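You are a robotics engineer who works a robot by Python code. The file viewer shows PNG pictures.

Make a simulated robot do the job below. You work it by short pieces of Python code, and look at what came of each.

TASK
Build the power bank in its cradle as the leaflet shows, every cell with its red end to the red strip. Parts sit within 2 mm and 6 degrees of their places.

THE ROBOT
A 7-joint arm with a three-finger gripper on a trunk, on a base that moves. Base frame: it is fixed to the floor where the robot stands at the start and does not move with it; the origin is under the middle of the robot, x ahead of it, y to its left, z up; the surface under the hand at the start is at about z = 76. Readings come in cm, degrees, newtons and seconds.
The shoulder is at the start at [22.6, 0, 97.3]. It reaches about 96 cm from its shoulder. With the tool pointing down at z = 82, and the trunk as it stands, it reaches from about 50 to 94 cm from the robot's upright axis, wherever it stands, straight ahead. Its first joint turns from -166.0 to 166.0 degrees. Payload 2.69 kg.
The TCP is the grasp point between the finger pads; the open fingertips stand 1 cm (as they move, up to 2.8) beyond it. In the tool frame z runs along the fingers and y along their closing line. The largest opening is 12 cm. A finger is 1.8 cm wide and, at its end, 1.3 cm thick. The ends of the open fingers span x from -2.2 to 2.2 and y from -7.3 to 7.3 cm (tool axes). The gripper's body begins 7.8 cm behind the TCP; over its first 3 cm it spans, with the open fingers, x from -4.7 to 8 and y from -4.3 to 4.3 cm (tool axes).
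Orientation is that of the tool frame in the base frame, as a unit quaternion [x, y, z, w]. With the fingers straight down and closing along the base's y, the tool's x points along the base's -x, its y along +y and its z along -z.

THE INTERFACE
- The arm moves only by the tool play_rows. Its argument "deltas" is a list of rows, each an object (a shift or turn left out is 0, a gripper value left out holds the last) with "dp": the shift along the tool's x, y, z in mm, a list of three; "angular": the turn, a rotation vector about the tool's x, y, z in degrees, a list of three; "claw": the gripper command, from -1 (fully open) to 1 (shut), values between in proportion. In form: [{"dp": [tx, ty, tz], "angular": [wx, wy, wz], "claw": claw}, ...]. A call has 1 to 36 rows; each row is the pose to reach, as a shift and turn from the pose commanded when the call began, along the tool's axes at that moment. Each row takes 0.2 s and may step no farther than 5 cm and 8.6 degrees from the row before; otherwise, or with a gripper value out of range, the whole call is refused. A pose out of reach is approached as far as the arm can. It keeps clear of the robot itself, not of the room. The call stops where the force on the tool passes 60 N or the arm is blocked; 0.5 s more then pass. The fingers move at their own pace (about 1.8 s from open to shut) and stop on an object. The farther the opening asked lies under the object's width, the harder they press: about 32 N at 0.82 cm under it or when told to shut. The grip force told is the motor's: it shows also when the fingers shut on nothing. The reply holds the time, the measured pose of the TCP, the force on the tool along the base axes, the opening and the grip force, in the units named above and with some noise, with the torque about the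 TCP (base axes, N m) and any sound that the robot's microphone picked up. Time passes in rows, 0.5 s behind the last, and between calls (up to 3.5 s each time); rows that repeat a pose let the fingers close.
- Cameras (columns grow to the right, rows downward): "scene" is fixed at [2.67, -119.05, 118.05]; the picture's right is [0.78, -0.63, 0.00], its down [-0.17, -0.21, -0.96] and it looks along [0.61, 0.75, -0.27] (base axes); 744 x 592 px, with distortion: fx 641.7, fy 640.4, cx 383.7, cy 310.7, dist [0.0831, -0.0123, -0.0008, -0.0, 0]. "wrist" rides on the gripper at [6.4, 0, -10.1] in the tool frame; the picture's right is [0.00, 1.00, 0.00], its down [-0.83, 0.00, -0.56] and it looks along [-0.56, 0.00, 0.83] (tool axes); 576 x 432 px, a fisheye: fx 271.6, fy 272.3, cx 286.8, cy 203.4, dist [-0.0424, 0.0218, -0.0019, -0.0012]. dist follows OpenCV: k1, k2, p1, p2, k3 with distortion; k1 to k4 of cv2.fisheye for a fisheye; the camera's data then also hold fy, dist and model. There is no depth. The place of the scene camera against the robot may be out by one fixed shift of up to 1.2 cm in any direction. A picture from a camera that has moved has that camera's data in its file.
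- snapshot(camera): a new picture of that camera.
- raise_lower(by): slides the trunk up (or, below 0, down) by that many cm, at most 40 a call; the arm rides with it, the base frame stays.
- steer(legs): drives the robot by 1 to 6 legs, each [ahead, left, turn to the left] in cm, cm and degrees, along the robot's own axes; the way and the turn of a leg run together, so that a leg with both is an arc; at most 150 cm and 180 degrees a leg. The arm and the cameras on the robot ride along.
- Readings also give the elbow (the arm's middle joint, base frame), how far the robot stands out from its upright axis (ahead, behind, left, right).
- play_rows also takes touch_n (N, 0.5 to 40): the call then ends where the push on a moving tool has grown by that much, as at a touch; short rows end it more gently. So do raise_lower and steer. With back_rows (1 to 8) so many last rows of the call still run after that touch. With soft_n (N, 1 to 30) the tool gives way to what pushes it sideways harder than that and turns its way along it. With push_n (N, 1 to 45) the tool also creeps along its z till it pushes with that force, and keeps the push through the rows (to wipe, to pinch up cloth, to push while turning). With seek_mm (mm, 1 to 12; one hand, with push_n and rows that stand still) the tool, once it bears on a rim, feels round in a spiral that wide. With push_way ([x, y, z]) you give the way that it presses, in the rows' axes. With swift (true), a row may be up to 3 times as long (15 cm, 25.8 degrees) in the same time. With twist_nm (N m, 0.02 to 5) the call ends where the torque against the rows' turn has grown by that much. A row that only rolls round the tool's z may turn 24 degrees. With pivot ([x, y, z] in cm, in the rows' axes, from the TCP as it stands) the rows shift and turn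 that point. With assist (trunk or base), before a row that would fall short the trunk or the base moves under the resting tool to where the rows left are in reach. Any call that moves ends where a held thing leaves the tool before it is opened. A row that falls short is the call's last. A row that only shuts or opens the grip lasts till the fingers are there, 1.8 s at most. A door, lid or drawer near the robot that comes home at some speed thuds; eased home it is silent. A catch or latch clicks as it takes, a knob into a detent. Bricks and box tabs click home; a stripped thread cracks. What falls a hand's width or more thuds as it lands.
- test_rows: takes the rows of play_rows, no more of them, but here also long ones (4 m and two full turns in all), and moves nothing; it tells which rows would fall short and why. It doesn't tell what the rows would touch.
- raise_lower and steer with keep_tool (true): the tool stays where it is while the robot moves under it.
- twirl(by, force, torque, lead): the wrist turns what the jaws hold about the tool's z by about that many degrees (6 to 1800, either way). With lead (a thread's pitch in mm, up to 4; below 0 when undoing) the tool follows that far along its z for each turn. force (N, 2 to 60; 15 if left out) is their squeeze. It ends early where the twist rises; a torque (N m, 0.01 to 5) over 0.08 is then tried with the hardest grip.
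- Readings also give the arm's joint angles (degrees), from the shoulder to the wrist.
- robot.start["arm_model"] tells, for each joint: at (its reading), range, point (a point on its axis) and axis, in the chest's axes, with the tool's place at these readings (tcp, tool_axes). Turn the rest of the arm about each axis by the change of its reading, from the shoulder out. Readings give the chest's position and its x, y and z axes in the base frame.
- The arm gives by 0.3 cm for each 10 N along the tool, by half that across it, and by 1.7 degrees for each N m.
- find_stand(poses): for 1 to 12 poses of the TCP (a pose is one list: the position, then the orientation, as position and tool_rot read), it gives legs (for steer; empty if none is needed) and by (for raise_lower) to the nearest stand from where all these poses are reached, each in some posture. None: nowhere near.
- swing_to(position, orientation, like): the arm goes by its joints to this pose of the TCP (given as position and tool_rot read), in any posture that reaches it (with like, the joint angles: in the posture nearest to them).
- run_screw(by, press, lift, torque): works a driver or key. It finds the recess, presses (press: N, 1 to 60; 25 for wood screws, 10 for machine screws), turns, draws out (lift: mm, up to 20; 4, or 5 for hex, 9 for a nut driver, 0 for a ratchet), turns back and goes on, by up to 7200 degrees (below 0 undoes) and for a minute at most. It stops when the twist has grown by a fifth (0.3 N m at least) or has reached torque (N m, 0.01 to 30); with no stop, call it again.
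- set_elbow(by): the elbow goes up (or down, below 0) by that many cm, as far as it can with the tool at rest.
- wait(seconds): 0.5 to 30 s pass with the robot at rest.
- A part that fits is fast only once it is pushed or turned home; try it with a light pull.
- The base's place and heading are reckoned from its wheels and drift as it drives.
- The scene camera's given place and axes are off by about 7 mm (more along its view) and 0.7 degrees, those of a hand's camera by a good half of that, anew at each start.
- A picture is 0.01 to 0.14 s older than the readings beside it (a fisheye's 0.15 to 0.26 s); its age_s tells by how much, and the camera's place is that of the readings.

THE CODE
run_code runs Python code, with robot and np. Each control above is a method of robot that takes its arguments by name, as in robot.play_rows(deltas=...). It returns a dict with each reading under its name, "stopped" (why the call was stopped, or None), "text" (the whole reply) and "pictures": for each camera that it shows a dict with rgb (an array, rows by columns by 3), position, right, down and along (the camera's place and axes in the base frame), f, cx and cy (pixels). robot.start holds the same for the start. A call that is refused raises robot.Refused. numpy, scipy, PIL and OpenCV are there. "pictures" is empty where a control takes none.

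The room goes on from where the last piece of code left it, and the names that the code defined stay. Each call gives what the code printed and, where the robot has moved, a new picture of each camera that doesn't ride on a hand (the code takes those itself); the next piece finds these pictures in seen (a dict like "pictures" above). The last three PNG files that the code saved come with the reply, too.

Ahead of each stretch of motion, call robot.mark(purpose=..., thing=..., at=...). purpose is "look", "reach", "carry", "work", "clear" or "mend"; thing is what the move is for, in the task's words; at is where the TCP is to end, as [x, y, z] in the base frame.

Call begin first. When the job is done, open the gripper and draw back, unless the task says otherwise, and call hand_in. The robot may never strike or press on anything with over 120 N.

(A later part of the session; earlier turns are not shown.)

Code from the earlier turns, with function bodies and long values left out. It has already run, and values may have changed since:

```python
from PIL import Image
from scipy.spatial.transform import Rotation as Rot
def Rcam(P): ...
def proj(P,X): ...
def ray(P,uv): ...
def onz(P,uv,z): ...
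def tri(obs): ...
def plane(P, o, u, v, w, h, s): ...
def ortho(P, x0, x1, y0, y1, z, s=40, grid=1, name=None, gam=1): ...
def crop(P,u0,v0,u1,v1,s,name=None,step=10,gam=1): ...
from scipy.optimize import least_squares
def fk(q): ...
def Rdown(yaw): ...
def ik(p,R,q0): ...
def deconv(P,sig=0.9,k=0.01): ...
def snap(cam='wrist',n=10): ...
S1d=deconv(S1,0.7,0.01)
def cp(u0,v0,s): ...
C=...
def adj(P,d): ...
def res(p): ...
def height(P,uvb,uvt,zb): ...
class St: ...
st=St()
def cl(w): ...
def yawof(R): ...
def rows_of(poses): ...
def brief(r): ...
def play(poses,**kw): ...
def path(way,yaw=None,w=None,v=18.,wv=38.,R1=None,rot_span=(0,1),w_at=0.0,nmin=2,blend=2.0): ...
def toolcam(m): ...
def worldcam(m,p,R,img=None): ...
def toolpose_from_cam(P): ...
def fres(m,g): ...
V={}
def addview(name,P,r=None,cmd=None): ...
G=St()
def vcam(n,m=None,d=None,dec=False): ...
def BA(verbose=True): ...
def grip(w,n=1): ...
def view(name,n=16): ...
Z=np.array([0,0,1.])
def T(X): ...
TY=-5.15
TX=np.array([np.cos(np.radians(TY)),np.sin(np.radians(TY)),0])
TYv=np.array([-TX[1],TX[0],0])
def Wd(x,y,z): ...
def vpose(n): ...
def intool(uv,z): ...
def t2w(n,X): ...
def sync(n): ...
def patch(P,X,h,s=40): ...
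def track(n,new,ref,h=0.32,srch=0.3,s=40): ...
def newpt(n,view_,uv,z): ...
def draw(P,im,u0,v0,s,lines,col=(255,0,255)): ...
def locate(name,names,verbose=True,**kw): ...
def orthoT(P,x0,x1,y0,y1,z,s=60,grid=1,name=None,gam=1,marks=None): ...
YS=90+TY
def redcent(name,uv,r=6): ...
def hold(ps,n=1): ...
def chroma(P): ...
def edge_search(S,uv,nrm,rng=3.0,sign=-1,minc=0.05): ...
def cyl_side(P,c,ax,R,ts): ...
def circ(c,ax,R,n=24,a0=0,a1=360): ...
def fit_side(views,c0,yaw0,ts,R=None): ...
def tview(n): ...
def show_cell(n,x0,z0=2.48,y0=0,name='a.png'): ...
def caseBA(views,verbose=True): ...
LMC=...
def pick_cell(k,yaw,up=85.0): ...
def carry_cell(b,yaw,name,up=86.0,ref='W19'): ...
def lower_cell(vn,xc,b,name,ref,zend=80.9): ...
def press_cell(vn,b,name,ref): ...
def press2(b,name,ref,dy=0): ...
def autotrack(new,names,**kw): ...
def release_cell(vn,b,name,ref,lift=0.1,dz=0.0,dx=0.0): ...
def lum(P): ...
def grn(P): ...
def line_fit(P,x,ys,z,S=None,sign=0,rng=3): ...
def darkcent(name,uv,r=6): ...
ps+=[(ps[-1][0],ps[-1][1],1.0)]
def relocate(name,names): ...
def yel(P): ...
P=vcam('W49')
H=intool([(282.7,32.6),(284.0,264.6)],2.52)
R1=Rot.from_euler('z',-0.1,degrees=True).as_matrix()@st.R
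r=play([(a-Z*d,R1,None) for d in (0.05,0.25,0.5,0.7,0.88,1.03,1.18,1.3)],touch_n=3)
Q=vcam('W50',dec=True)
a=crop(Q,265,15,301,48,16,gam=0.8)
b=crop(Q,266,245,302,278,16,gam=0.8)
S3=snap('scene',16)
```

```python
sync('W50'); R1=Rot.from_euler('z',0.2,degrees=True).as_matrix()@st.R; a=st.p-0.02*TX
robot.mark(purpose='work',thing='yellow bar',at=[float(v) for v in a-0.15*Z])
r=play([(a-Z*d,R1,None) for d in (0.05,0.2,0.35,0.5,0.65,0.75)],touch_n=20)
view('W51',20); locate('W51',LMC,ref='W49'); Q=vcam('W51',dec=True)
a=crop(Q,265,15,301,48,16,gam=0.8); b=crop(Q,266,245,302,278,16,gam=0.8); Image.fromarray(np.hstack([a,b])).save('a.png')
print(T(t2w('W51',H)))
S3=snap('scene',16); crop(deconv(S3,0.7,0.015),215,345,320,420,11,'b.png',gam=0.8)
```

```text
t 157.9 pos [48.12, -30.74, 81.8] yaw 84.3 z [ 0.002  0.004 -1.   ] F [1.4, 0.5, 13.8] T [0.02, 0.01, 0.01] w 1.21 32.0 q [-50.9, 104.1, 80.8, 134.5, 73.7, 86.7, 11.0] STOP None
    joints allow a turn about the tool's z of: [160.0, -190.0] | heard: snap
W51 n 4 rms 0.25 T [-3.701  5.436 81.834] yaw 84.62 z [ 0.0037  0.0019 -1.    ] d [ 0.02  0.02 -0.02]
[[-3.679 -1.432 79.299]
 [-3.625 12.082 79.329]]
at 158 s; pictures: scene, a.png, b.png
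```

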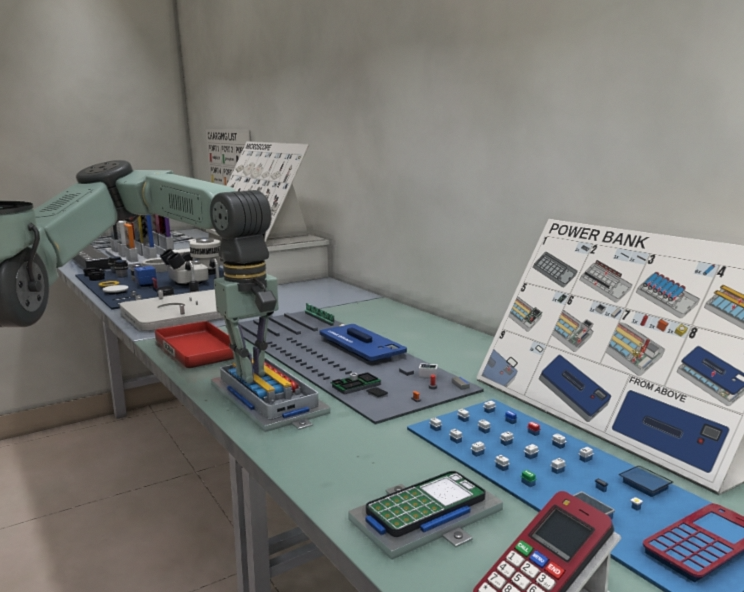

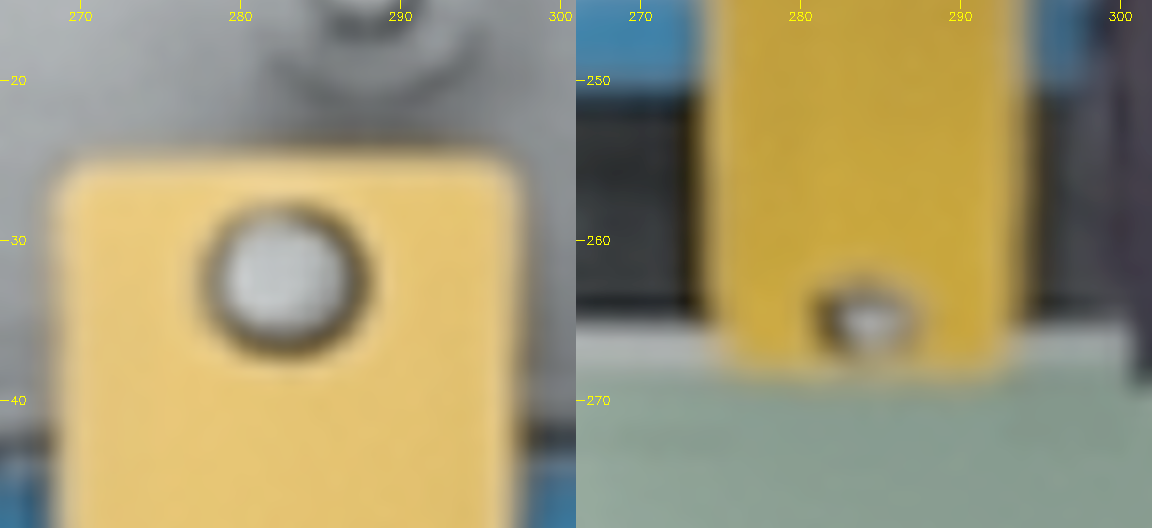

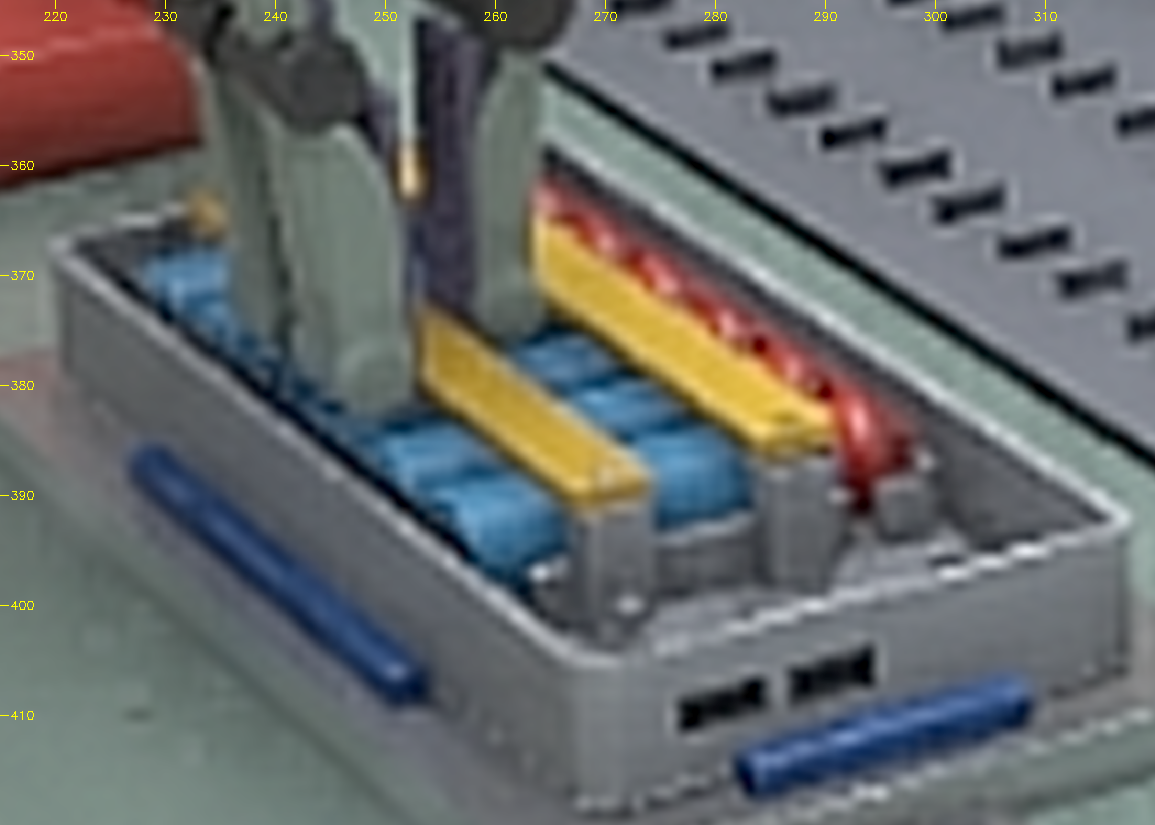

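```python
R1=st.R; a=st.p+0.56*Z
robot.mark(purpose='clear',thing='yellow bar',at=[float(v) for v in a+0.9*Z])
b=Wd(-0.87,5.4,82.75)
up=a.copy(); up[2]=82.75
r=play([(a-0.25*Z,R1,None),(a,R1,None),(a,R1,cl(1.6)),(a+0.4*Z,R1,None),(up,R1,None)])
robot.mark(purpose='work',thing='yellow bar',at=[float(v) for v in Wd(-0.87,5.4,82.1)])
r=play([(up+(b-up)*0.3,R1,cl(0.15)),(up+(b-up)*0.75,R1,None),(b,R1,None)])
r=play([(b-Z*d,R1,None) for d in (0.2,0.45,0.7,0.9,1.1,1.25,1.35)],touch_n=25)
view('W52',20); locate('W52',LMC,ref='W45'); Q=vcam('W52',dec=True)
crop(Q,230,5,400,130,7,'a.png',gam=0.8)
S3=snap('scene',16); crop(deconv(S3,0.7,0.015),215,345,320,420,11,'b.png',gam=0.8)
```

```text
t 159.5 pos [48.18, -30.69, 82.8] yaw 84.7 z [-0.001 -0.001 -1.   ] F [-0.3, 0.6, -0.1] T [0.01, -0.02, -0.01] w 1.66 0.1 q [-51.2, 104.6, 79.2, 134.0, 72.0, 87.4, 11.2] STOP None
    joints allow a turn about the tool's z of: [160.0, -190.0]
t 160.5 pos [51.02, -30.84, 82.82] yaw 84.7 z [-0.003  0.003 -1.   ] F [0.6, -0.4, 1.2] T [0.0, 0.01, -0.01] w 0.0 24.4 q [-49.4, 104.3, 80.9, 129.1, 73.1, 87.9, 14.5] STOP None
    joints allow a turn about the tool's z of: [160.0, -190.0]
t 162.1 pos [51.0, -30.91, 82.08] yaw 84.7 z [-0.001  0.001 -1.   ] F [-0.8, 0.9, 16.6] T [0.06, 0.02, 0.01] w 0.0 26.4 q [-49.3, 103.8, 82.0, 129.4, 74.3, 87.3, 14.3] STOP None
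    joints allow a turn about the tool's z of: [160.0, -190.0] | heard: snap
W52 n 3 rms 0.19 T [-0.869  5.466 81.985] yaw 84.84 z [-2.e-04 -5.e-04 -1.e+00] d [-0.01 -0.03 -0.07]
at 162 s; pictures: scene, a.png, b.png
```

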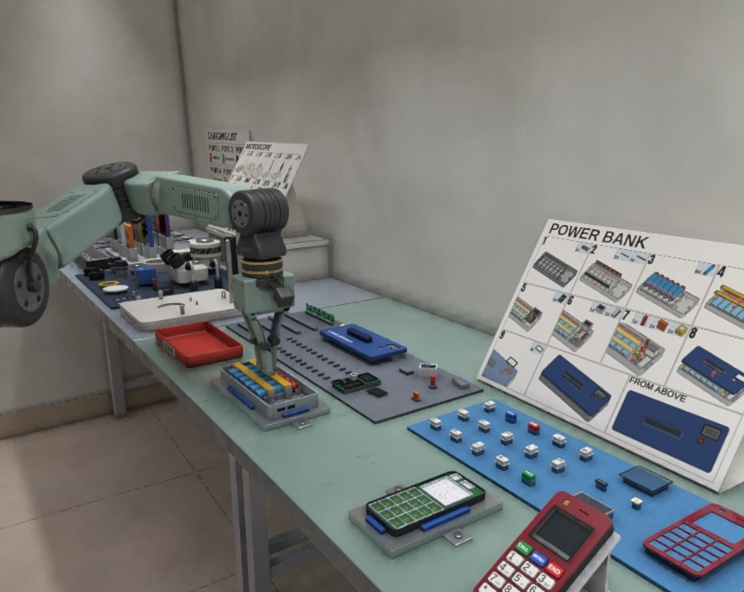

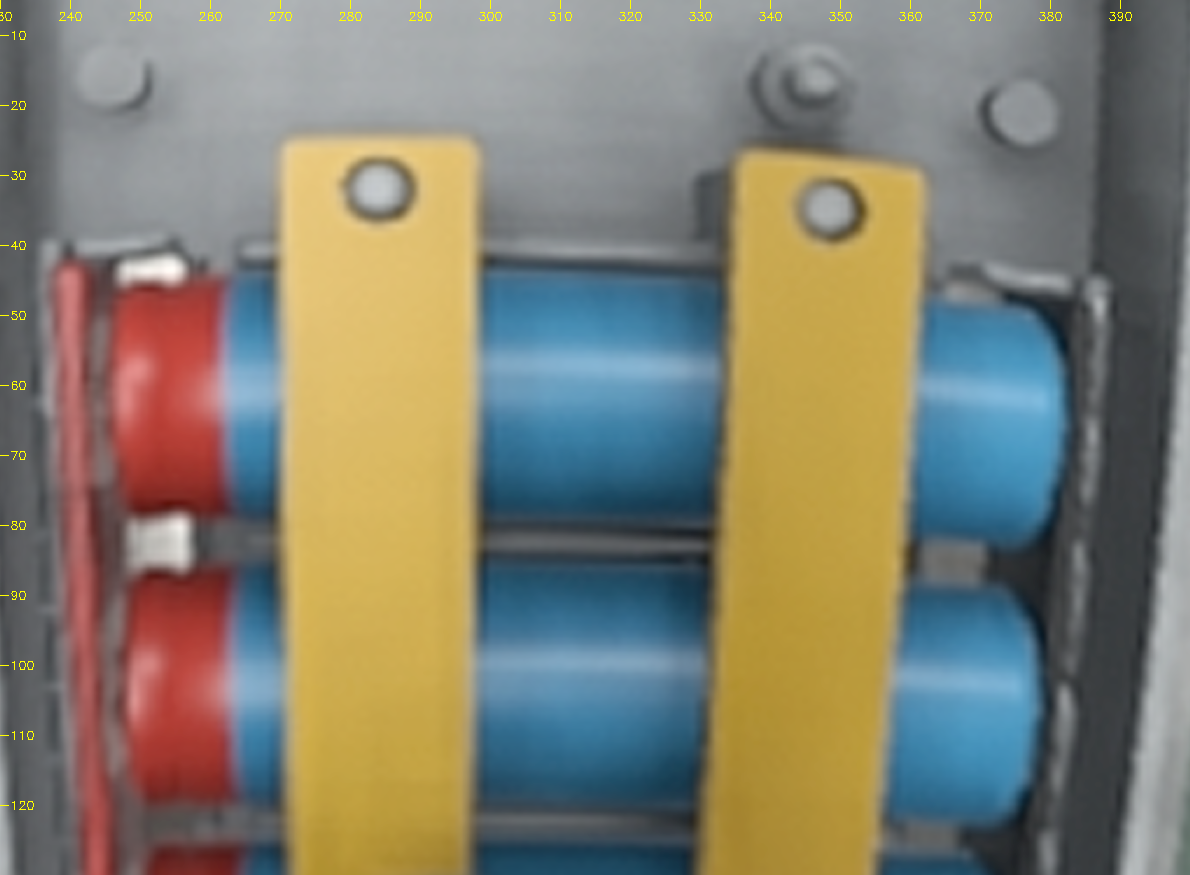

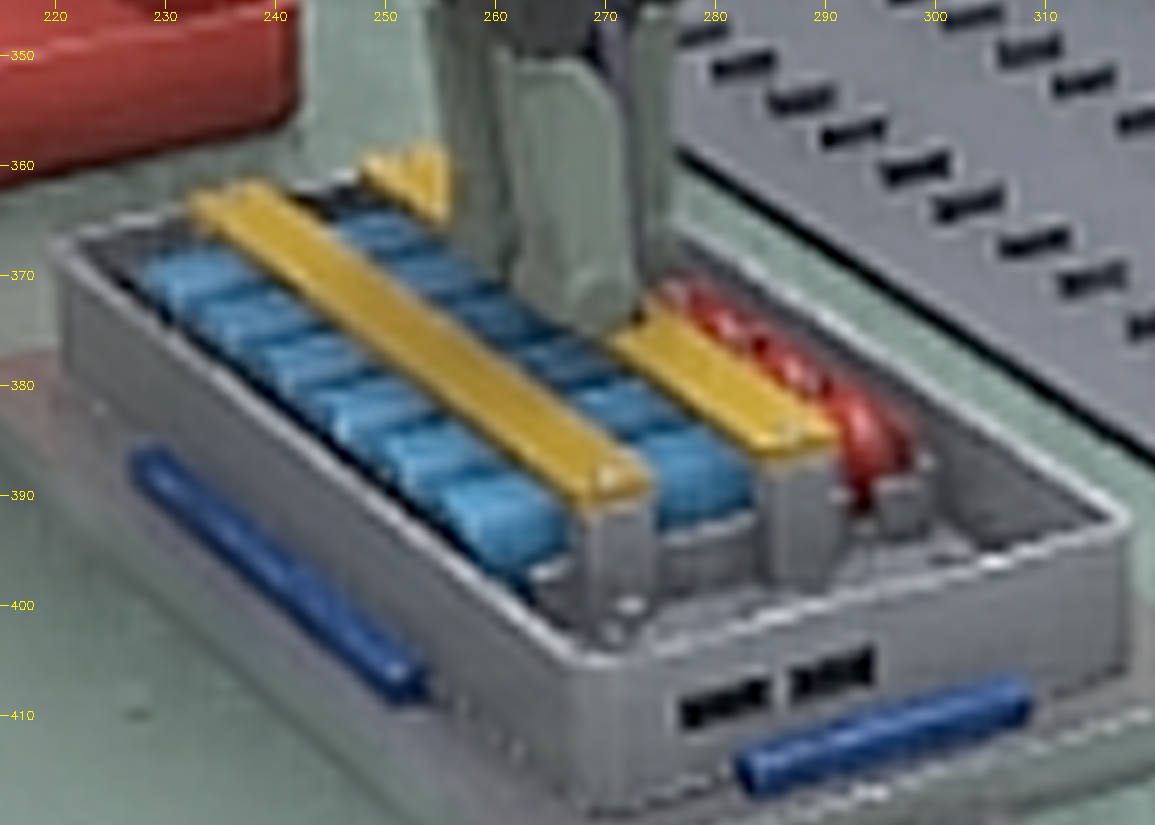

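```python
crop(vcam('W17',dec=True),135,85,230,212,8.5,'a.png',gam=0.65)
crop(vcam('W4',dec=True),70,0,195,110,9,'b.png',gam=0.65)
crop(S1d,325,365,390,400,20,'c.png',gam=0.65,step=5)
```

```text
at 162 s; pictures: a.png, b.png, c.png
```

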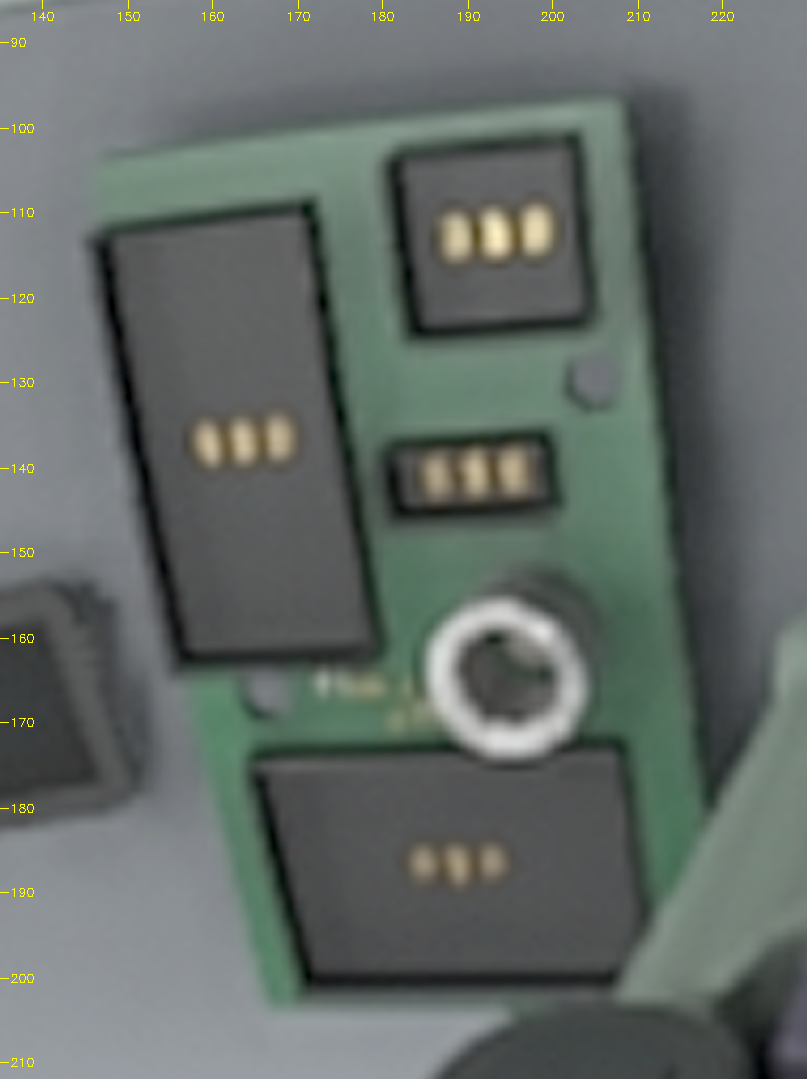

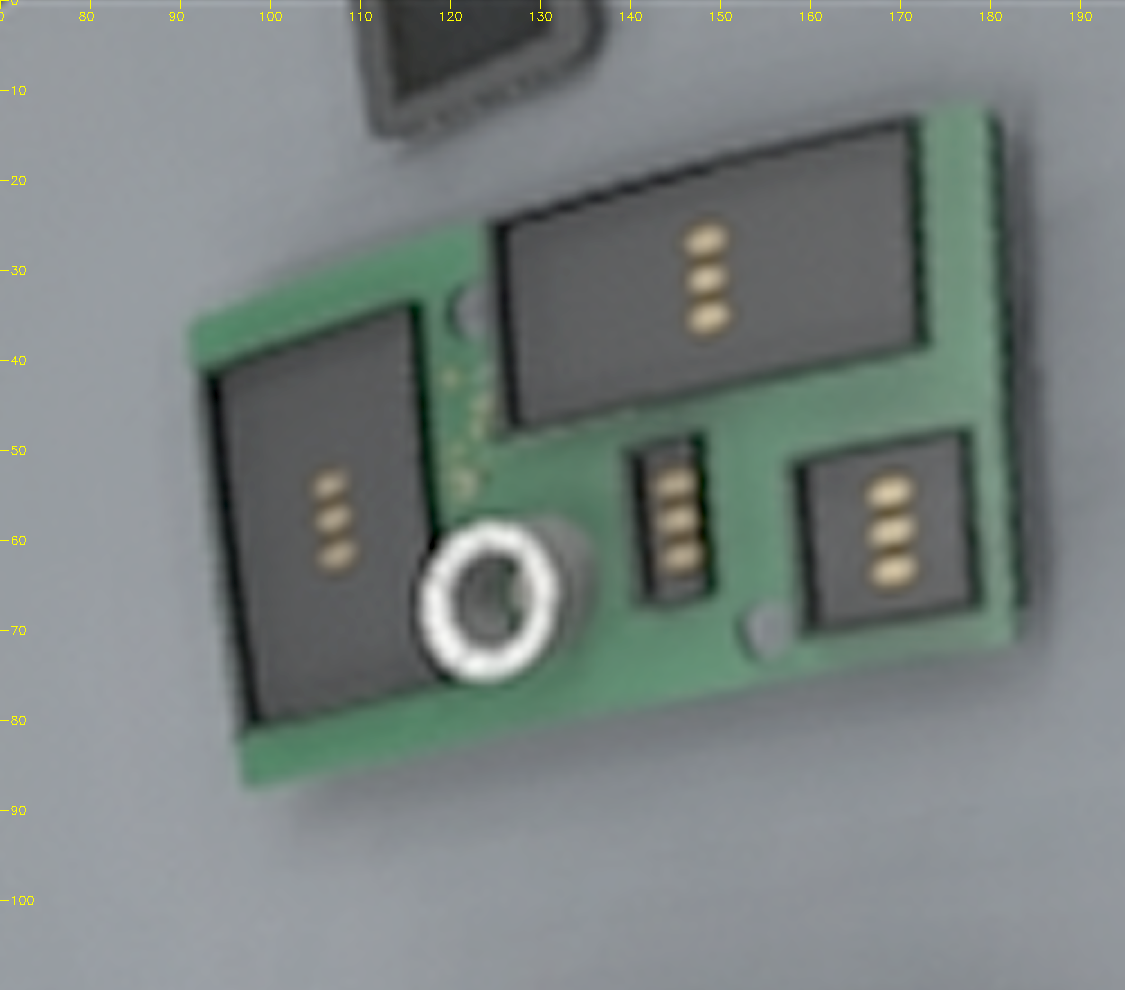

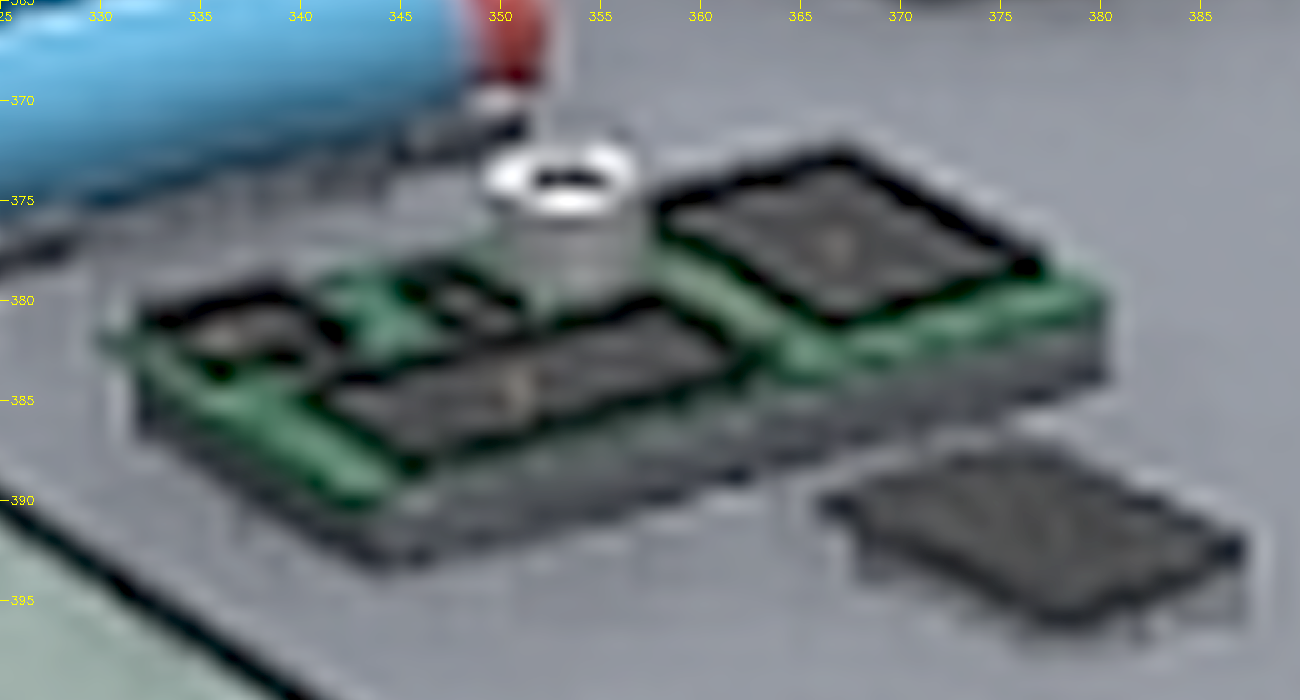

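```python
p17=cp(135,85,8.5); p4=cp(70,0,9)
PF={'c_mm':((95,160),(995,102)),'c_mp':((626,97),(1016,643)),'c_pm':((268,1008),(188,325)),
'h1':((592,381),(769,630)),'h2':((266,692),(478,313)),'tube':((505,678),(489,602)),
'usock':((244,442),(706,279)),'lsock':((496,233),(892,531)),'fsock':((475,475),(678,519)),'dsock':((458,863),(333,519)),
'u_mm':((93,235),(915,117)),'u_mp':((315,203),(928,346)),'u_pm':((178,668),(492,222)),'u_pp':((380,655),(512,433)),
'l_mm':((388,153),(970,428)),'l_mp':((582,133),(980,608)),'l_pm':((408,340),(793,460)),'l_pp':((597,325),(805,636)),
'f_mm':((385,442),(705,433)),'f_mp':((551,432),(714,595)),'f_pm':((395,522),(628,450)),'f_pp':((561,511),(640,607)),
'd_mm':((250,760),(418,301)),'d_pm':((302,992),(203,372))}
PX={}
for n,(a,b) in PF.items():
    X,e=tri([(vcam('W17'),p17(*a)),(vcam('W4'),p4(*b))]); PX[n]=T(X)[0]; print(n,PX[n],e[0],e[1])
print('c_pp',T(onz(vcam('W4'),p4(246,788),PX['c_mm'][2])))
print('tube R',T(onz(vcam('W17'),[p17(425,670),p17(588,680),p17(497,597),p17(512,760),p17(456,675),p17(558,680)],PX['tube'][2])))
print(T(G.X['bpin']),T(G.X['bpin2']))
Q=vcam('W52',dec=True); a52=cp(230,5,7)
print('bars',T(onz(Q,[a52(282,137),a52(479,137),a52(736,147),a52(926,165)],79.31)))
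```

```text
c_mm [ 7.646 -3.932 77.077] [ 0.2 -0.4] [-0.4 -0.1]
c_mp [ 7.657  0.255 77.143] [-0.  0.] [0. 0.]
c_pm [14.903 -3.873 77.343] [ 0. -0.] [-0. -0.]
h1 [ 9.655 -0.156 77.242] [ 0.1 -0.3] [-0.3 -0.1]
h2 [11.975 -3.19  77.298] [ 0.1 -0.2] [-0.2 -0. ]
tube [11.58  -0.841 78.097] [-0.   0.1] [0.1 0. ]
usock [ 9.939 -2.988 77.242] [ 0.  -0.1] [-0.1 -0. ]
lsock [ 8.526 -0.746 77.264] [ 0. -0.] [-0. -0.]
fsock [10.333 -1.153 77.243] [ 0.  -0.1] [-0.1 -0. ]
dsock [13.575 -1.842 77.285] [-0.1  0.2] [0.1 0. ]
u_mm [ 8.153 -3.891 77.359] [ 0.2 -0.5] [-0.4 -0.1]
u_mp [ 8.175 -2.117 77.208] [ 0.1 -0.2] [-0.2 -0. ]
u_pm [11.683 -3.868 77.436] [-0.   0.1] [0.1 0. ]
u_pp [11.714 -2.139 77.32 ] [-0.  0.] [0. 0.]
l_mm [ 7.831 -1.437 77.355] [ 0.2 -0.3] [-0.3 -0.1]
l_mp [ 7.8710e+00 -5.3000e-02  7.7248e+01] [-0.1  0.1] [0.1 0. ]
l_pm [ 9.191 -1.426 77.483] [ 0.  -0.1] [-0.1 -0. ]
l_pp [ 9.2410e+00 -5.1000e-02  7.7381e+01] [-0.2  0.3] [0.3 0.1]
f_mm [ 9.987 -1.779 77.345] [ 0.1 -0.2] [-0.1 -0. ]
f_mp [10.022 -0.499 77.327] [-0.1  0.1] [0.1 0. ]
f_pm [10.596 -1.77  77.442] [-0.   0.1] [0.1 0. ]
f_pp [10.652 -0.512 77.339] [-0.2  0.5] [0.5 0.1]
d_mm [12.52  -3.431 77.355] [ 0.1 -0.4] [-0.3 -0. ]
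d_pm [14.615 -3.397 77.54 ] [-0.  0.] [0. 0.]
c_pp [[15.093  0.219 77.077]]
tube R [[11.486 -1.45  78.097]
 [11.613 -0.211 78.097]
 [10.944 -0.799 78.097]
 [12.234 -0.894 78.097]
 [11.536 -1.214 78.097]
 [11.605 -0.437 78.097]]
[[-3.899 -2.472 77.755]] [[-1.481 -5.549 77.789]]
bars [[-0.298 -1.802 79.31 ]
 [-1.5   -1.798 79.31 ]
 [-3.089 -1.815 79.31 ]
 [-4.311 -1.824 79.31 ]]
at 162 s; pictures: none, as the robot has not moved
```

```python
for zz in (77.0,77.1,77.2):
    for nm,cv,f,k in (('W17',vcam('W17'),p17,0),('W4',vcam('W4'),p4,1)):
        h=T(onz(cv,[f(*PF['h1'][k]),f(*PF['h2'][k])],zz)); t=T(onz(cv,f(*PF['tube'][k]),zz+0.88))[0]
        print(zz,nm,h[0,:2],(h[1]-h[0])[:2].round(3),(t-h[0])[:2].round(3))
def rect(x0,x1,y0,y1): return np.array([[x0,y0],[x1,y0],[x1,y1],[x0,y1]],float)
def sep(A,B):
    best=-9
    for P_ in (A,B):
        for i in range(4):
            e=P_[(i+1)%4]-P_[i]; n=np.array([e[1],-e[0]])/np.linalg.norm(e); a=A@n;b=B@n
            best=max(best,a.min()-b.max(),b.min()-a.max())
    return best
OBS={'barA':rect(-1.5,-0.28,-1.81,12),'barB':rect(-4.31,-3.09,-1.81,12),'cell':rect(-5.6,1.05,-0.9,12),'wx-':rect(-6.5,-6.25,-7,13),'wx+':rect(1.70,1.95,-7,13),'wy':rect(-7,2,-6.6,-6.33),'stripR':rect(0.4,1.5,-1.25,12),'stripB':rect(-6,-5,-1.25,12)}
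def fingers(c,yawT,off,sS,sP,th=1.3):
    # c: gripped point (T frame), yawT: tool yaw relative to the bench; off: gripped point's tool x; sS,sP: pad distances from c
    a=np.radians(yawT); ex=-np.array([np.cos(a),np.sin(a)]); ey=np.array([-np.sin(a),np.cos(a)])
    rs=[rect(-0.9-off,0.9-off,-sS-th,-sS),rect(0.4-off,2.2-off,sP,sP+th),rect(-2.2-off,-0.4-off,sP,sP+th)]
    return [np.array(c)+r[:,:1]*ex+r[:,1:]*ey for r in rs]
def clear(F,obs=OBS): return min((sep(f,o),k,i) for i,f in enumerate(F) for k,o in obs.items())
for off,sP in ((0,0.467),(0.65,0.635),(-0.65,0.635)):
    res=sorted([(clear(fingers((-1.93,-3.17),y,off,0.635,sP)),y) for y in range(-180,180,2)],reverse=True)
    seen_=[]
    for c,y in res:
        if all(abs((y-s+180)%360-180)>25 for s in seen_): seen_.append(y); print(off,y,round(c[0],3),c[1:])
        if len(seen_)>2: break
```

```text
77.0 W17 [ 9.755 -0.245] [ 2.376 -3.108] [ 1.923 -0.678]
77.0 W4 [ 9.756 -0.134] [ 2.4   -3.088] [ 1.973 -0.706]
77.1 W17 [ 9.722 -0.213] [ 2.361 -3.088] [ 1.909 -0.671]
77.1 W4 [ 9.705 -0.139] [ 2.386 -3.071] [ 1.958 -0.703]
77.2 W17 [ 9.69  -0.181] [ 2.345 -3.067] [ 1.893 -0.664]
77.2 W4 [ 9.654 -0.145] [ 2.372 -3.052] [ 1.943 -0.698]
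0 -140 -0.148 ('barB', 0)
0 -166 -0.181 ('barB', 0)
0 76 -0.312 ('barB', 2)
0.65 -102 -0.03 ('wy', 2)
0.65 -142 -0.149 ('barB', 0)
0.65 170 -0.171 ('barB', 0)
-0.65 100 -0.009 ('barB', 2)
-0.65 50 -0.172 ('barB', 2)
-0.65 -130 -0.172 ('barB', 0)
at 162 s; pictures: none, as the robot has not moved
```

```python
def line_fit_y(P,y,xs,z,sign=0,rng=2.5,S=None):
    X=np.array([Wd(x,y,z) for x in xs]); uv=proj(P,X); n=proj(P,X+0.01*TYv)-uv; n/=np.linalg.norm(n,axis=1)[:,None]
    q,ok=edge_search(lum(P) if S is None else S,uv,n,rng,sign,1.0); t=T(onz(P,q[ok],z)); return np.polyfit(t[:,0]+2.3,t[:,1],1).round(3),ok.sum(),T(P['position'])[0].round(1)
for n in ('W19','W31','W32','W34','W35','W24'):
    print(n,[line_fit_y(vcam(n),-6.35,np.linspace(-5.3,0.8,15),z,sign=-1)[0][1] for z in (79.0,79.1)],line_fit_y(vcam(n),-6.35,np.linspace(-5.3,0.8,15),79.05,sign=-1))
im=orthoT(vcam('W31',dec=True),-7,2.5,-7.2,0,79.05,s=90,marks=[[(-6.25,-6.33),(1.7,-6.33)],[(-6.25,-6.33),(-6.25,-1)],[(1.7,-6.33),(1.7,-1)]],name='a.png')
im=orthoT(vcam('W31',dec=True),-7,2.5,-7.2,0,76.95,s=90,marks=[[(-6.25,-6.33),(1.7,-6.33)],[(-6.25,-6.33),(-6.25,-1)],[(1.7,-6.33),(1.7,-1)]],name='b.png')
```

```text
W19 [np.float64(-6.381), np.float64(-6.318)] (array([-0.  , -6.35]), np.int64(15), array([-8.7,  2.3, 92.4]))
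W31 [np.float64(-6.381), np.float64(-6.331)] (array([-0.   , -6.356]), np.int64(15), array([-8.6,  0.2, 92.5]))
W32 [np.float64(-6.396), np.float64(-6.346)] (array([-1.000e-03, -6.371e+00]), np.int64(15), array([-8.6,  0.2, 91.6]))
W34 [np.float64(-6.395), np.float64(-6.34)] (array([-1.000e-03, -6.367e+00]), np.int64(15), array([-8.8,  0.4, 91.2]))
W35 [np.float64(-6.389), np.float64(-6.31)] (array([ 1.000e-03, -6.349e+00]), np.int64(15), array([-8.8,  4.4, 92.6]))
W24 [np.float64(-6.393), np.float64(-6.298)] (array([-3.000e-03, -6.346e+00]), np.int64(15), array([ 4.2,  6.3, 92.5]))
at 162 s; pictures: a.png, b.png
```

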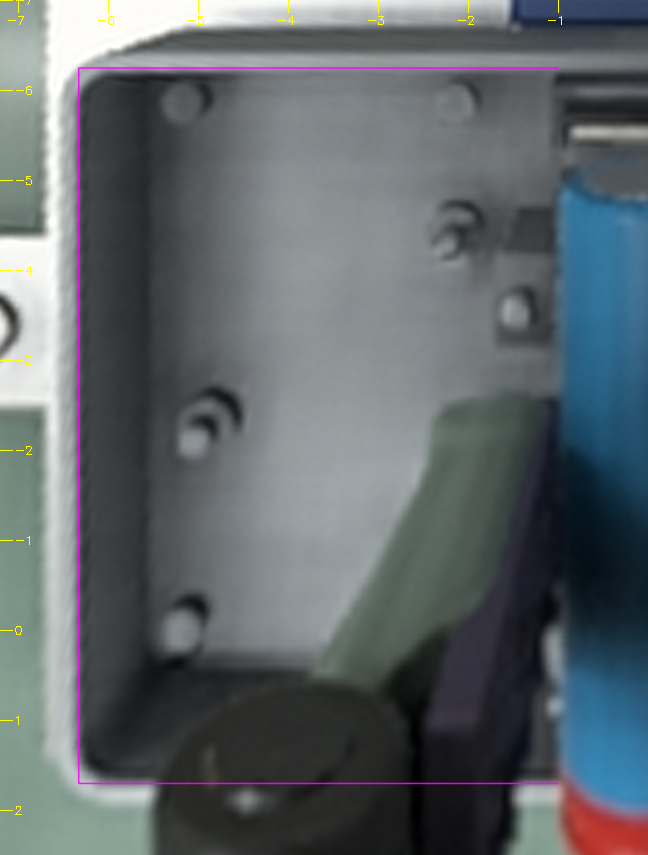

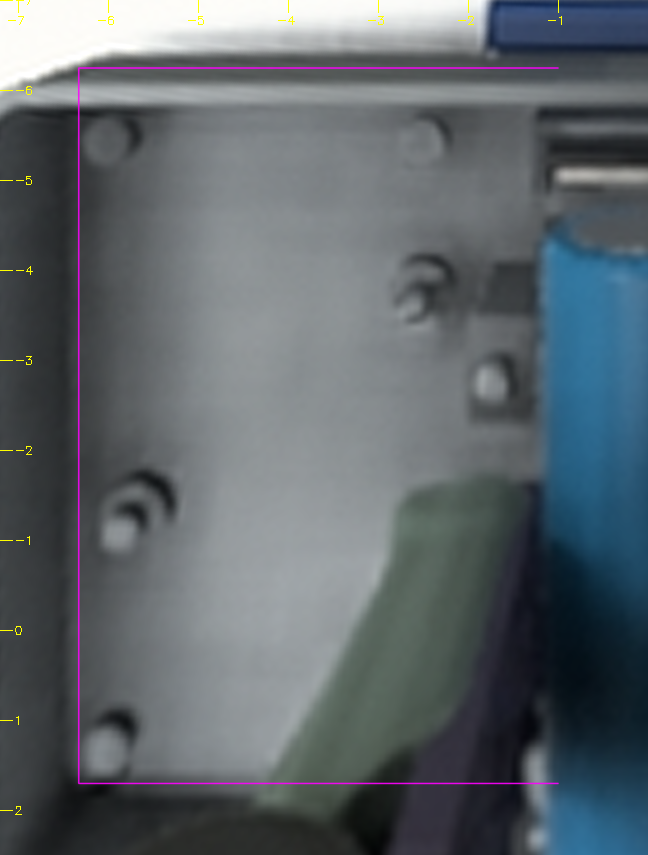

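```python
OBS['wy']=rect(-7,2,-6.6,-6.385)
res=sorted([(clear(fingers((-1.95,-3.16),y,off,0.635,0.635))[0],y,round(off,2)) for y in range(80,125,1) for off in np.arange(-0.8,-0.5,0.02)],reverse=True); print([(round(a,3),b,c) for a,b,c in res[:12]])
res=sorted([(clear(fingers((-1.95,-3.16),y,off,0.635,0.635))[0],y,round(off,2)) for y in range(-125,-70,1) for off in np.arange(0.5,0.8,0.02)],reverse=True); print([(round(a,3),b,c) for a,b,c in res[:6]])
print(T(G.X['tube']), T(onz(vcam('W17'),p17(505,678),77.92)), T(onz(vcam('W4'),p4(489,602),77.92)))
```

```text
[(np.float64(0.044), 95, np.float64(-0.8)), (np.float64(0.042), 96, np.float64(-0.78)), (np.float64(0.039), 96, np.float64(-0.8)), (np.float64(0.039), 97, np.float64(-0.76)), (np.float64(0.036), 98, np.float64(-0.74)), (np.float64(0.032), 99, np.float64(-0.72)), (np.float64(0.031), 97, np.float64(-0.78)), (np.float64(0.027), 100, np.float64(-0.7)), (np.float64(0.026), 94, np.float64(-0.8)), (np.float64(0.025), 98, np.float64(-0.76)), (np.float64(0.024), 95, np.float64(-0.78)), (np.float64(0.023), 101, np.float64(-0.68))]
[(np.float64(0.024), -96, np.float64(0.8)), (np.float64(0.018), -97, np.float64(0.78)), (np.float64(0.012), -98, np.float64(0.76)), (np.float64(0.012), -97, np.float64(0.8)), (np.float64(0.011), -95, np.float64(0.8)), (np.float64(0.007), -99, np.float64(0.74))]
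[[11.709 -0.88  77.859]] [[11.659 -0.907 77.92 ]] [[11.702 -0.841 77.92 ]]
at 162 s; pictures: none, as the robot has not moved
```

```python
def exT(yT): a=np.radians(yT); return -np.array([np.cos(a),np.sin(a)])
def eyT(yT): a=np.radians(yT); return np.array([-np.sin(a),np.cos(a)])
YP=100
t=np.array([11.68,-0.875])+0.70*exT(YP)
st.p=st.p+np.array([0,0.03,0.05])
robot.mark(purpose='reach',thing='circuit board',at=[float(v) for v in Wd(t[0],t[1],80.35)])
s=st.p.copy(); s[2]=84.5
r=play(hold(path([s,Wd(t[0],t[1],84.5),Wd(t[0],t[1],81.4)],yaw=TY+YP,R1=Rdown(TY+YP),w=2.2,w_at=0.15,rot_span=(0.15,0.85),blend=2,v=12),2))
view('W53',20); locate('W53',['usock','lsock','fsock','dsock'],ref='W4'); Q=vcam('W53',dec=True)
crop(Q,130,10,420,260,4.5,'a.png',step=20,gam=0.75)
```

```text
t 164.8 pos [63.04, -39.03, 81.35] yaw 94.6 z [ 0.003 -0.003 -1.   ] F [-0.8, -0.7, -0.6] T [-0.01, 0.01, 0.01] w 2.21 0.0 q [-29.9, 103.8, 89.8, 102.2, 76.6, 87.2, 13.0] STOP None
    mean force: [0.03, -0.19, 0.52] | joints allow a turn about the tool's z of: [160.0, -190.0]
Traceback (most recent call last):
  File "code76", line 10, in <module>
    view('W53',20); locate('W53',['usock','lsock','fsock','dsock'],ref='W4'); Q=vcam('W53',dec=True)
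                    ~~~~~~^^^^^^^^^^^^^^^^^^^^^^^^^^^^^^^^^^^^^^^^^^^^^^^^^^
  File "code24", line 6, in locate
    s=least_squares(f,V[name]['d'],loss='soft_l1'); V[name]['d']=s.x
  File "code24", line 5, in <lambda>
    f=lambda d:np.r_[(proj(vcam(name,None,d),X)-uv).ravel()/0.25,d[:3]/0.08,d[3:]/0.002]
                      ~~~~^^^^^^^^^^^^^^^^^^^^^
  File "code2", line 8, in proj
    X=np.atleast_2d(np.array(X,float)); Xc=(X-P['position'])@Rcam(P).T
                                            ~^~~~~~~~~~~~~~
ValueError: operands could not be broadcast together with shapes (1,0) (3,)
at 165 s; pictures: scene
```

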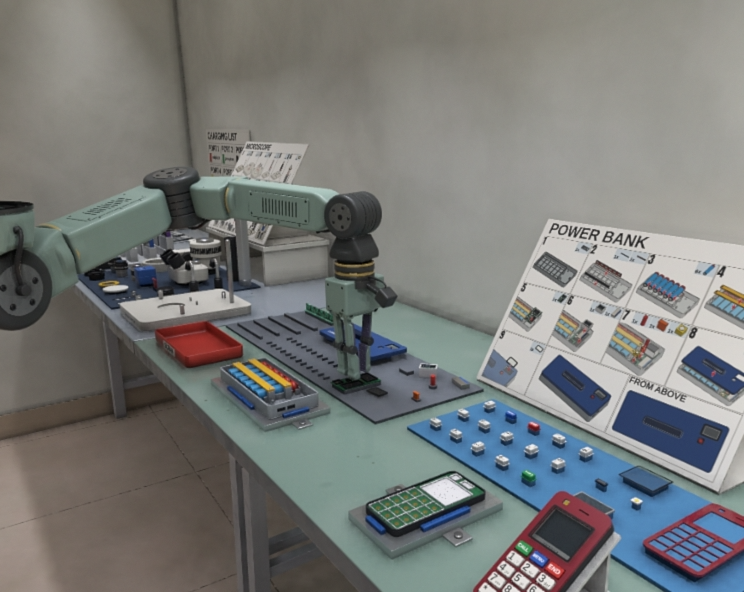

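```python
Q=vcam('W53',dec=True)
crop(Q,0,0,450,290,3.2,'a.png',step=20,gam=0.75)
crop(Q,220,60,380,200,8,'b.png',step=10,gam=0.7)
```

```text
at 165 s; pictures: a.png, b.png
```

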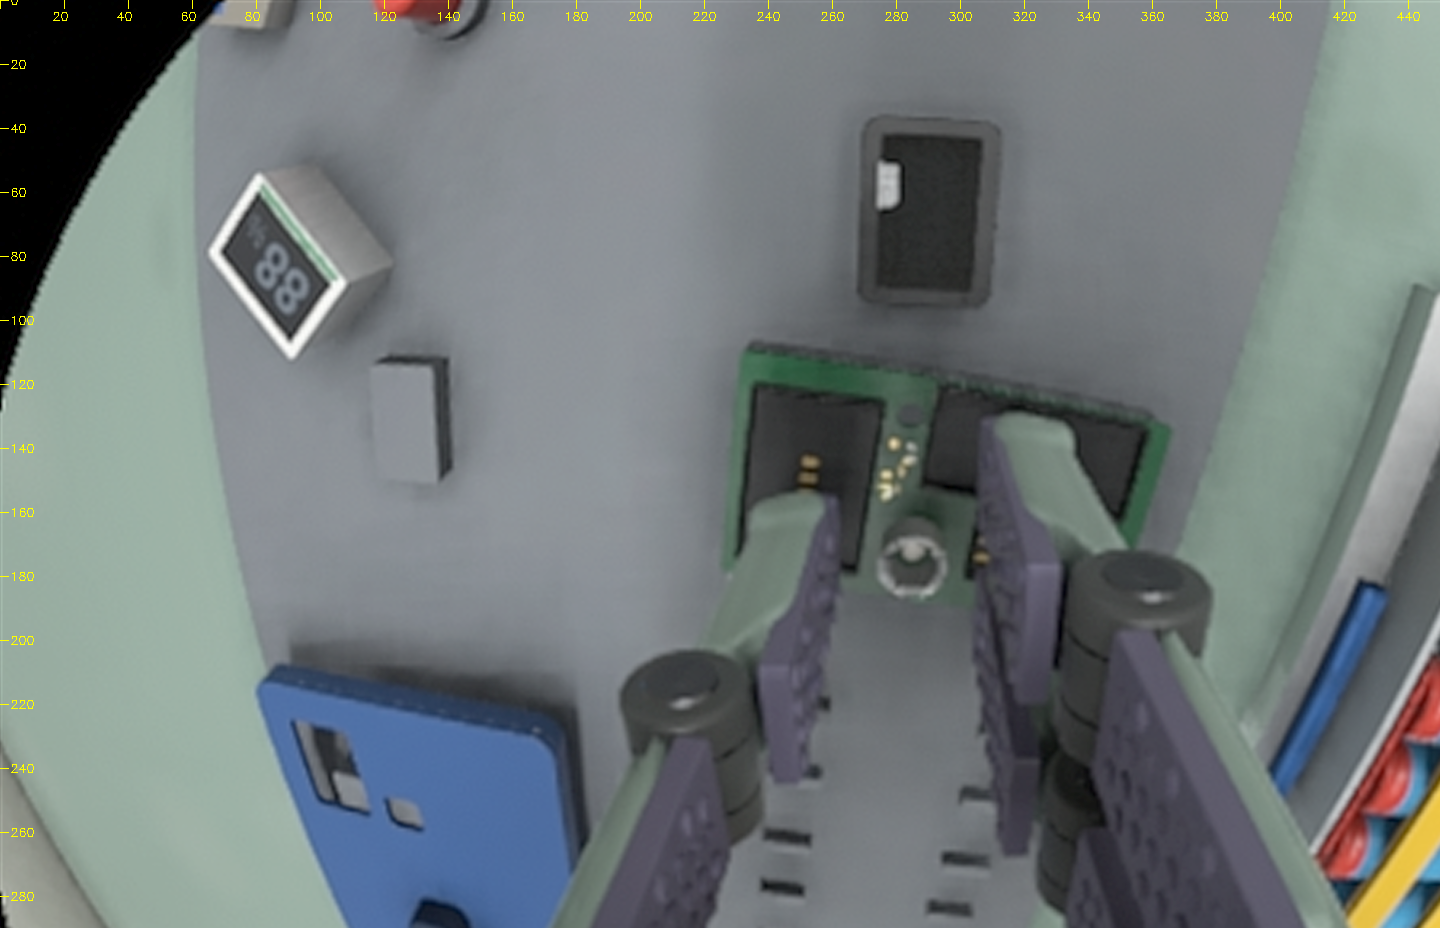

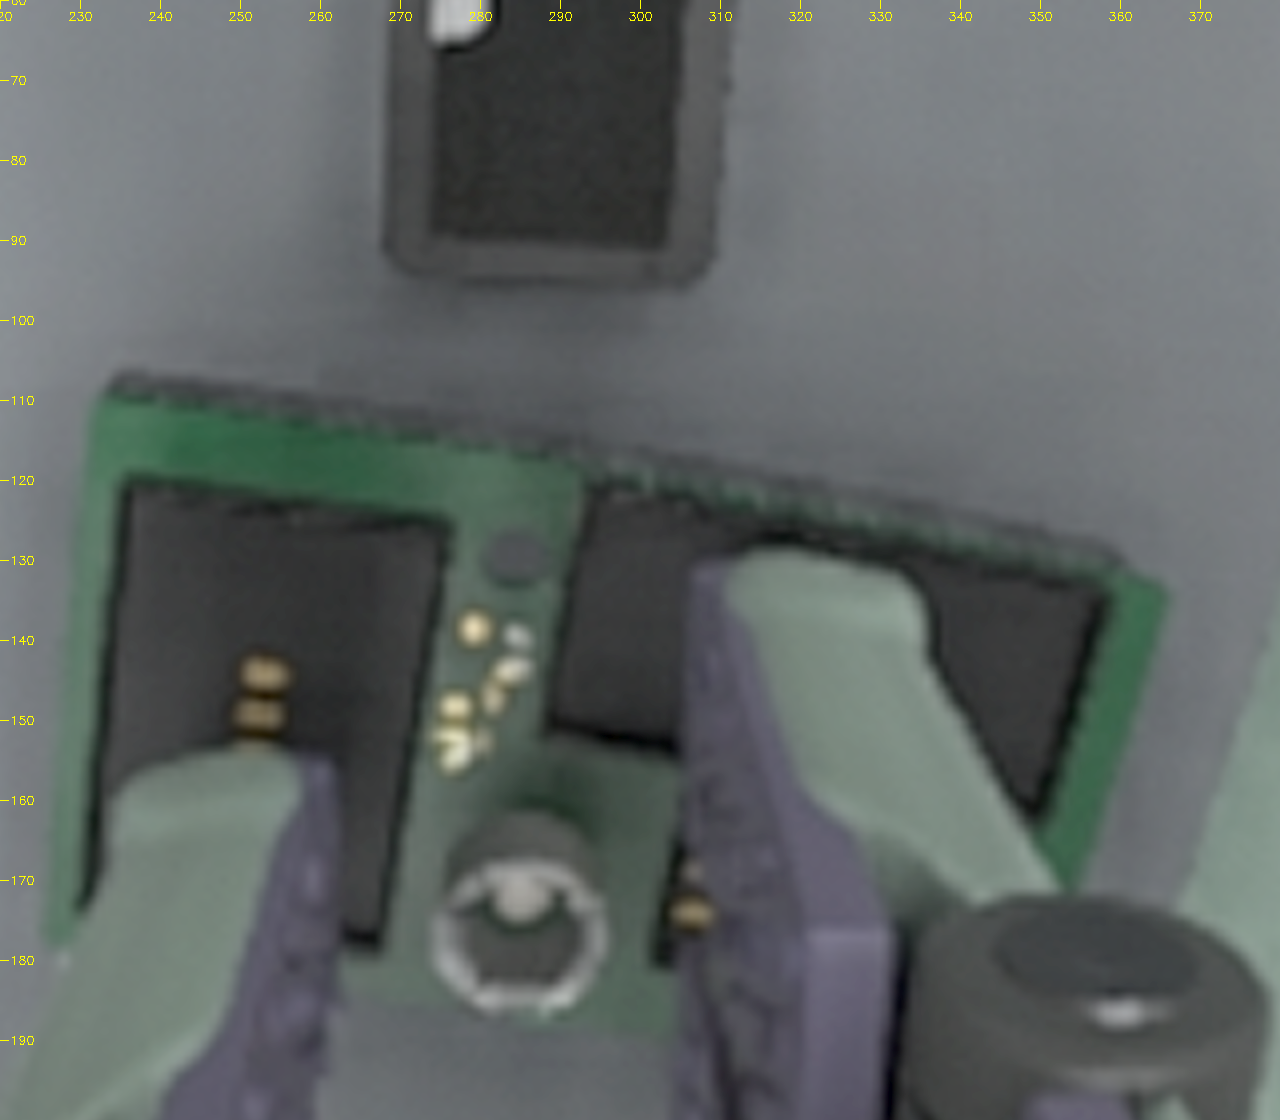

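```python
b53=cp(220,60,8)
PC={'c_mm':{'W17':p17(95,160),'W4':p4(995,102),'W53':b53(1170,586)},
'c_pm':{'W17':p17(268,1008),'W4':p4(188,325),'W53':b53(98,395)},
'c_mp':{'W17':p17(626,97),'W4':p4(1016,643)},
'h1':{'W17':p17(592,381),'W4':p4(769,630)},
'h2':{'W17':p17(266,692),'W4':p4(478,313),'W53':b53(517,560)},
'tube':{'W17':p17(505,678),'W4':p4(489,602),'W53':b53(519,938)},
'usock':{'W17':p17(244,442),'W4':p4(706,279)},'lsock':{'W17':p17(496,233),'W4':p4(892,531)},
'fsock':{'W17':p17(475,475),'W4':p4(678,519),'W53':b53(694,872)},'dsock':{'W17':p17(458,863),'W4':p4(333,519),'W53':b53(259,714)}}
for n in ('usock','lsock','fsock'): PC[n].update({v:C[n][v] for v in('W5','W12')})
def miniBA(PC,views,X0,extra,sig=0.07):
    names=list(PC)
    def f(p):
        D=p[:6*len(views)].reshape(-1,6); X=dict(zip(names,p[6*len(views):].reshape(-1,3))); r=[]
        for c,d in zip(views,D):
            ns=[n for n in names if c in PC[n]]
            r+=[(proj(vcam(c,None,V[c]['d']+d),[X[n] for n in ns])-[PC[n][c] for n in ns]).ravel()/0.35,d[:3]/sig,d[3:]/0.0018]
        return np.concatenate(r+[extra(X)])
    s=least_squares(f,np.r_[np.zeros(6*len(views)),np.ravel([X0[n] for n in names])],loss='soft_l1',f_scale=2)
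    D=s.x[:6*len(views)].reshape(-1,6); X=dict(zip(names,s.x[6*len(views):].reshape(-1,3)))
    print('cost',s.cost.round(1),{c:d.round(3).tolist() for c,d in zip(views,D)})
    return X,D
vs=['W17','W4','W5','W12','W53']
XB,D=miniBA(PC,vs,{n:Wd(*PX[n]) for n in PC},lambda X:np.r_[[(X[n][2]-X['h1'][2])/0.01 for n in('c_mm','c_pm','c_mp','h2')],[(X[n][2]-X['usock'][2])/0.01 for n in('lsock','fsock','dsock')],(np.linalg.norm(X['h1']-X['h2'])-3.913)/0.02])
V['W53']['d']=V['W53']['d']+D[-1]; V['W17']['d']=V['W17']['d']+D[0]
for n in XB: print(n,T(XB[n])[0],(T(XB[n])-T(XB['h1']))[0].round(3))
p,R=vpose('W53'); print(T(p),yawof(R),R[:,2]); print('tube in tool',R.T@(XB['tube']-p))
```

```text
cost 13.2 {'W17': [-0.003, 0.036, 0.007, 0.0, 0.001, 0.0], 'W4': [0.006, -0.02, -0.024, 0.0, 0.001, -0.001], 'W5': [-0.013, 0.0, 0.002, -0.0, -0.0, -0.0], 'W12': [-0.011, 0.012, -0.019, 0.0, 0.0, 0.0], 'W53': [0.02, -0.028, 0.035, -0.0, -0.0, 0.0]}
c_mm [ 7.635 -3.95  77.077] [-2.071 -3.782 -0.004]
c_pm [15.046 -3.966 77.084] [ 5.340e+00 -3.798e+00  3.000e-03]
c_mp [ 7.665  0.255 77.08 ] [-2.041e+00  4.230e-01 -1.000e-03]
h1 [ 9.706 -0.168 77.081] [0. 0. 0.]
h2 [12.089 -3.254 77.082] [ 2.383e+00 -3.086e+00  1.000e-03]
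tube [11.651 -0.862 77.951] [ 1.945 -0.694  0.87 ]
usock [ 9.978 -3.02  77.114] [ 0.272 -2.852  0.033]
lsock [ 8.567 -0.768 77.114] [-1.139 -0.6    0.033]
fsock [10.408 -1.171 77.112] [ 0.702 -1.003  0.031]
dsock [13.662 -1.865 77.117] [ 3.956 -1.697  0.036]
[[11.8   -1.553 81.368]] 94.80295797187517 [ 0.00267645 -0.00414775 -0.99998782]
tube in tool [-0.72124069  0.03583205  3.41375758]
at 165 s; pictures: none, as the robot has not moved
```

```python
sync('W53'); R1=st.R
a=st.p+R1@np.array([-0.03,0.036,0])
r=play(hold([(a-Z*d,R1,c) for d,c in ((0.2,cl(1.8)),(0.55,None),(0.85,None),(1.0,None))],2))
def pcb_in_tool(name,guess,pts):
    # pose of the board (points XB) in the tool frame from picked pixels
    P=toolcam(G.m); X=np.array([XB[n] for n in pts])-XB['tube']; uv=np.array(list(pts.values())); t0,R0=guess
    f=lambda d:np.r_[(proj(P,t0+d[:3]+X@(Rot.from_rotvec(d[3:]).as_matrix()@R0).T)-uv).ravel()/0.3,d[:3]/0.15,d[3:]/[0.02,0.02,0.05]]
    s=least_squares(f,np.zeros(6),loss='soft_l1'); print('res',s.fun[:-6].round(1),'d',s.x.round(3))
    return t0+s.x[:3],Rot.from_rotvec(s.x[3:]).as_matrix()@R0
view('W54',20); Q=vcam('W54',dec=True)
crop(Q,215,80,385,210,8,'b.png',step=10,gam=0.7)
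```

```text
t 166.1 pos [62.94, -39.02, 80.46] yaw 94.6 z [ 0.003 -0.003 -1.   ] F [0.3, -0.2, 2.0] T [0.03, 0.02, -0.03] w 1.8 0.1 q [-29.8, 103.2, 90.6, 102.5, 77.3, 86.5, 12.9] STOP None
    mean force: [0.26, 0.65, 1.25] | joints allow a turn about the tool's z of: [160.0, -190.0]
at 166 s; pictures: scene, b.png
```

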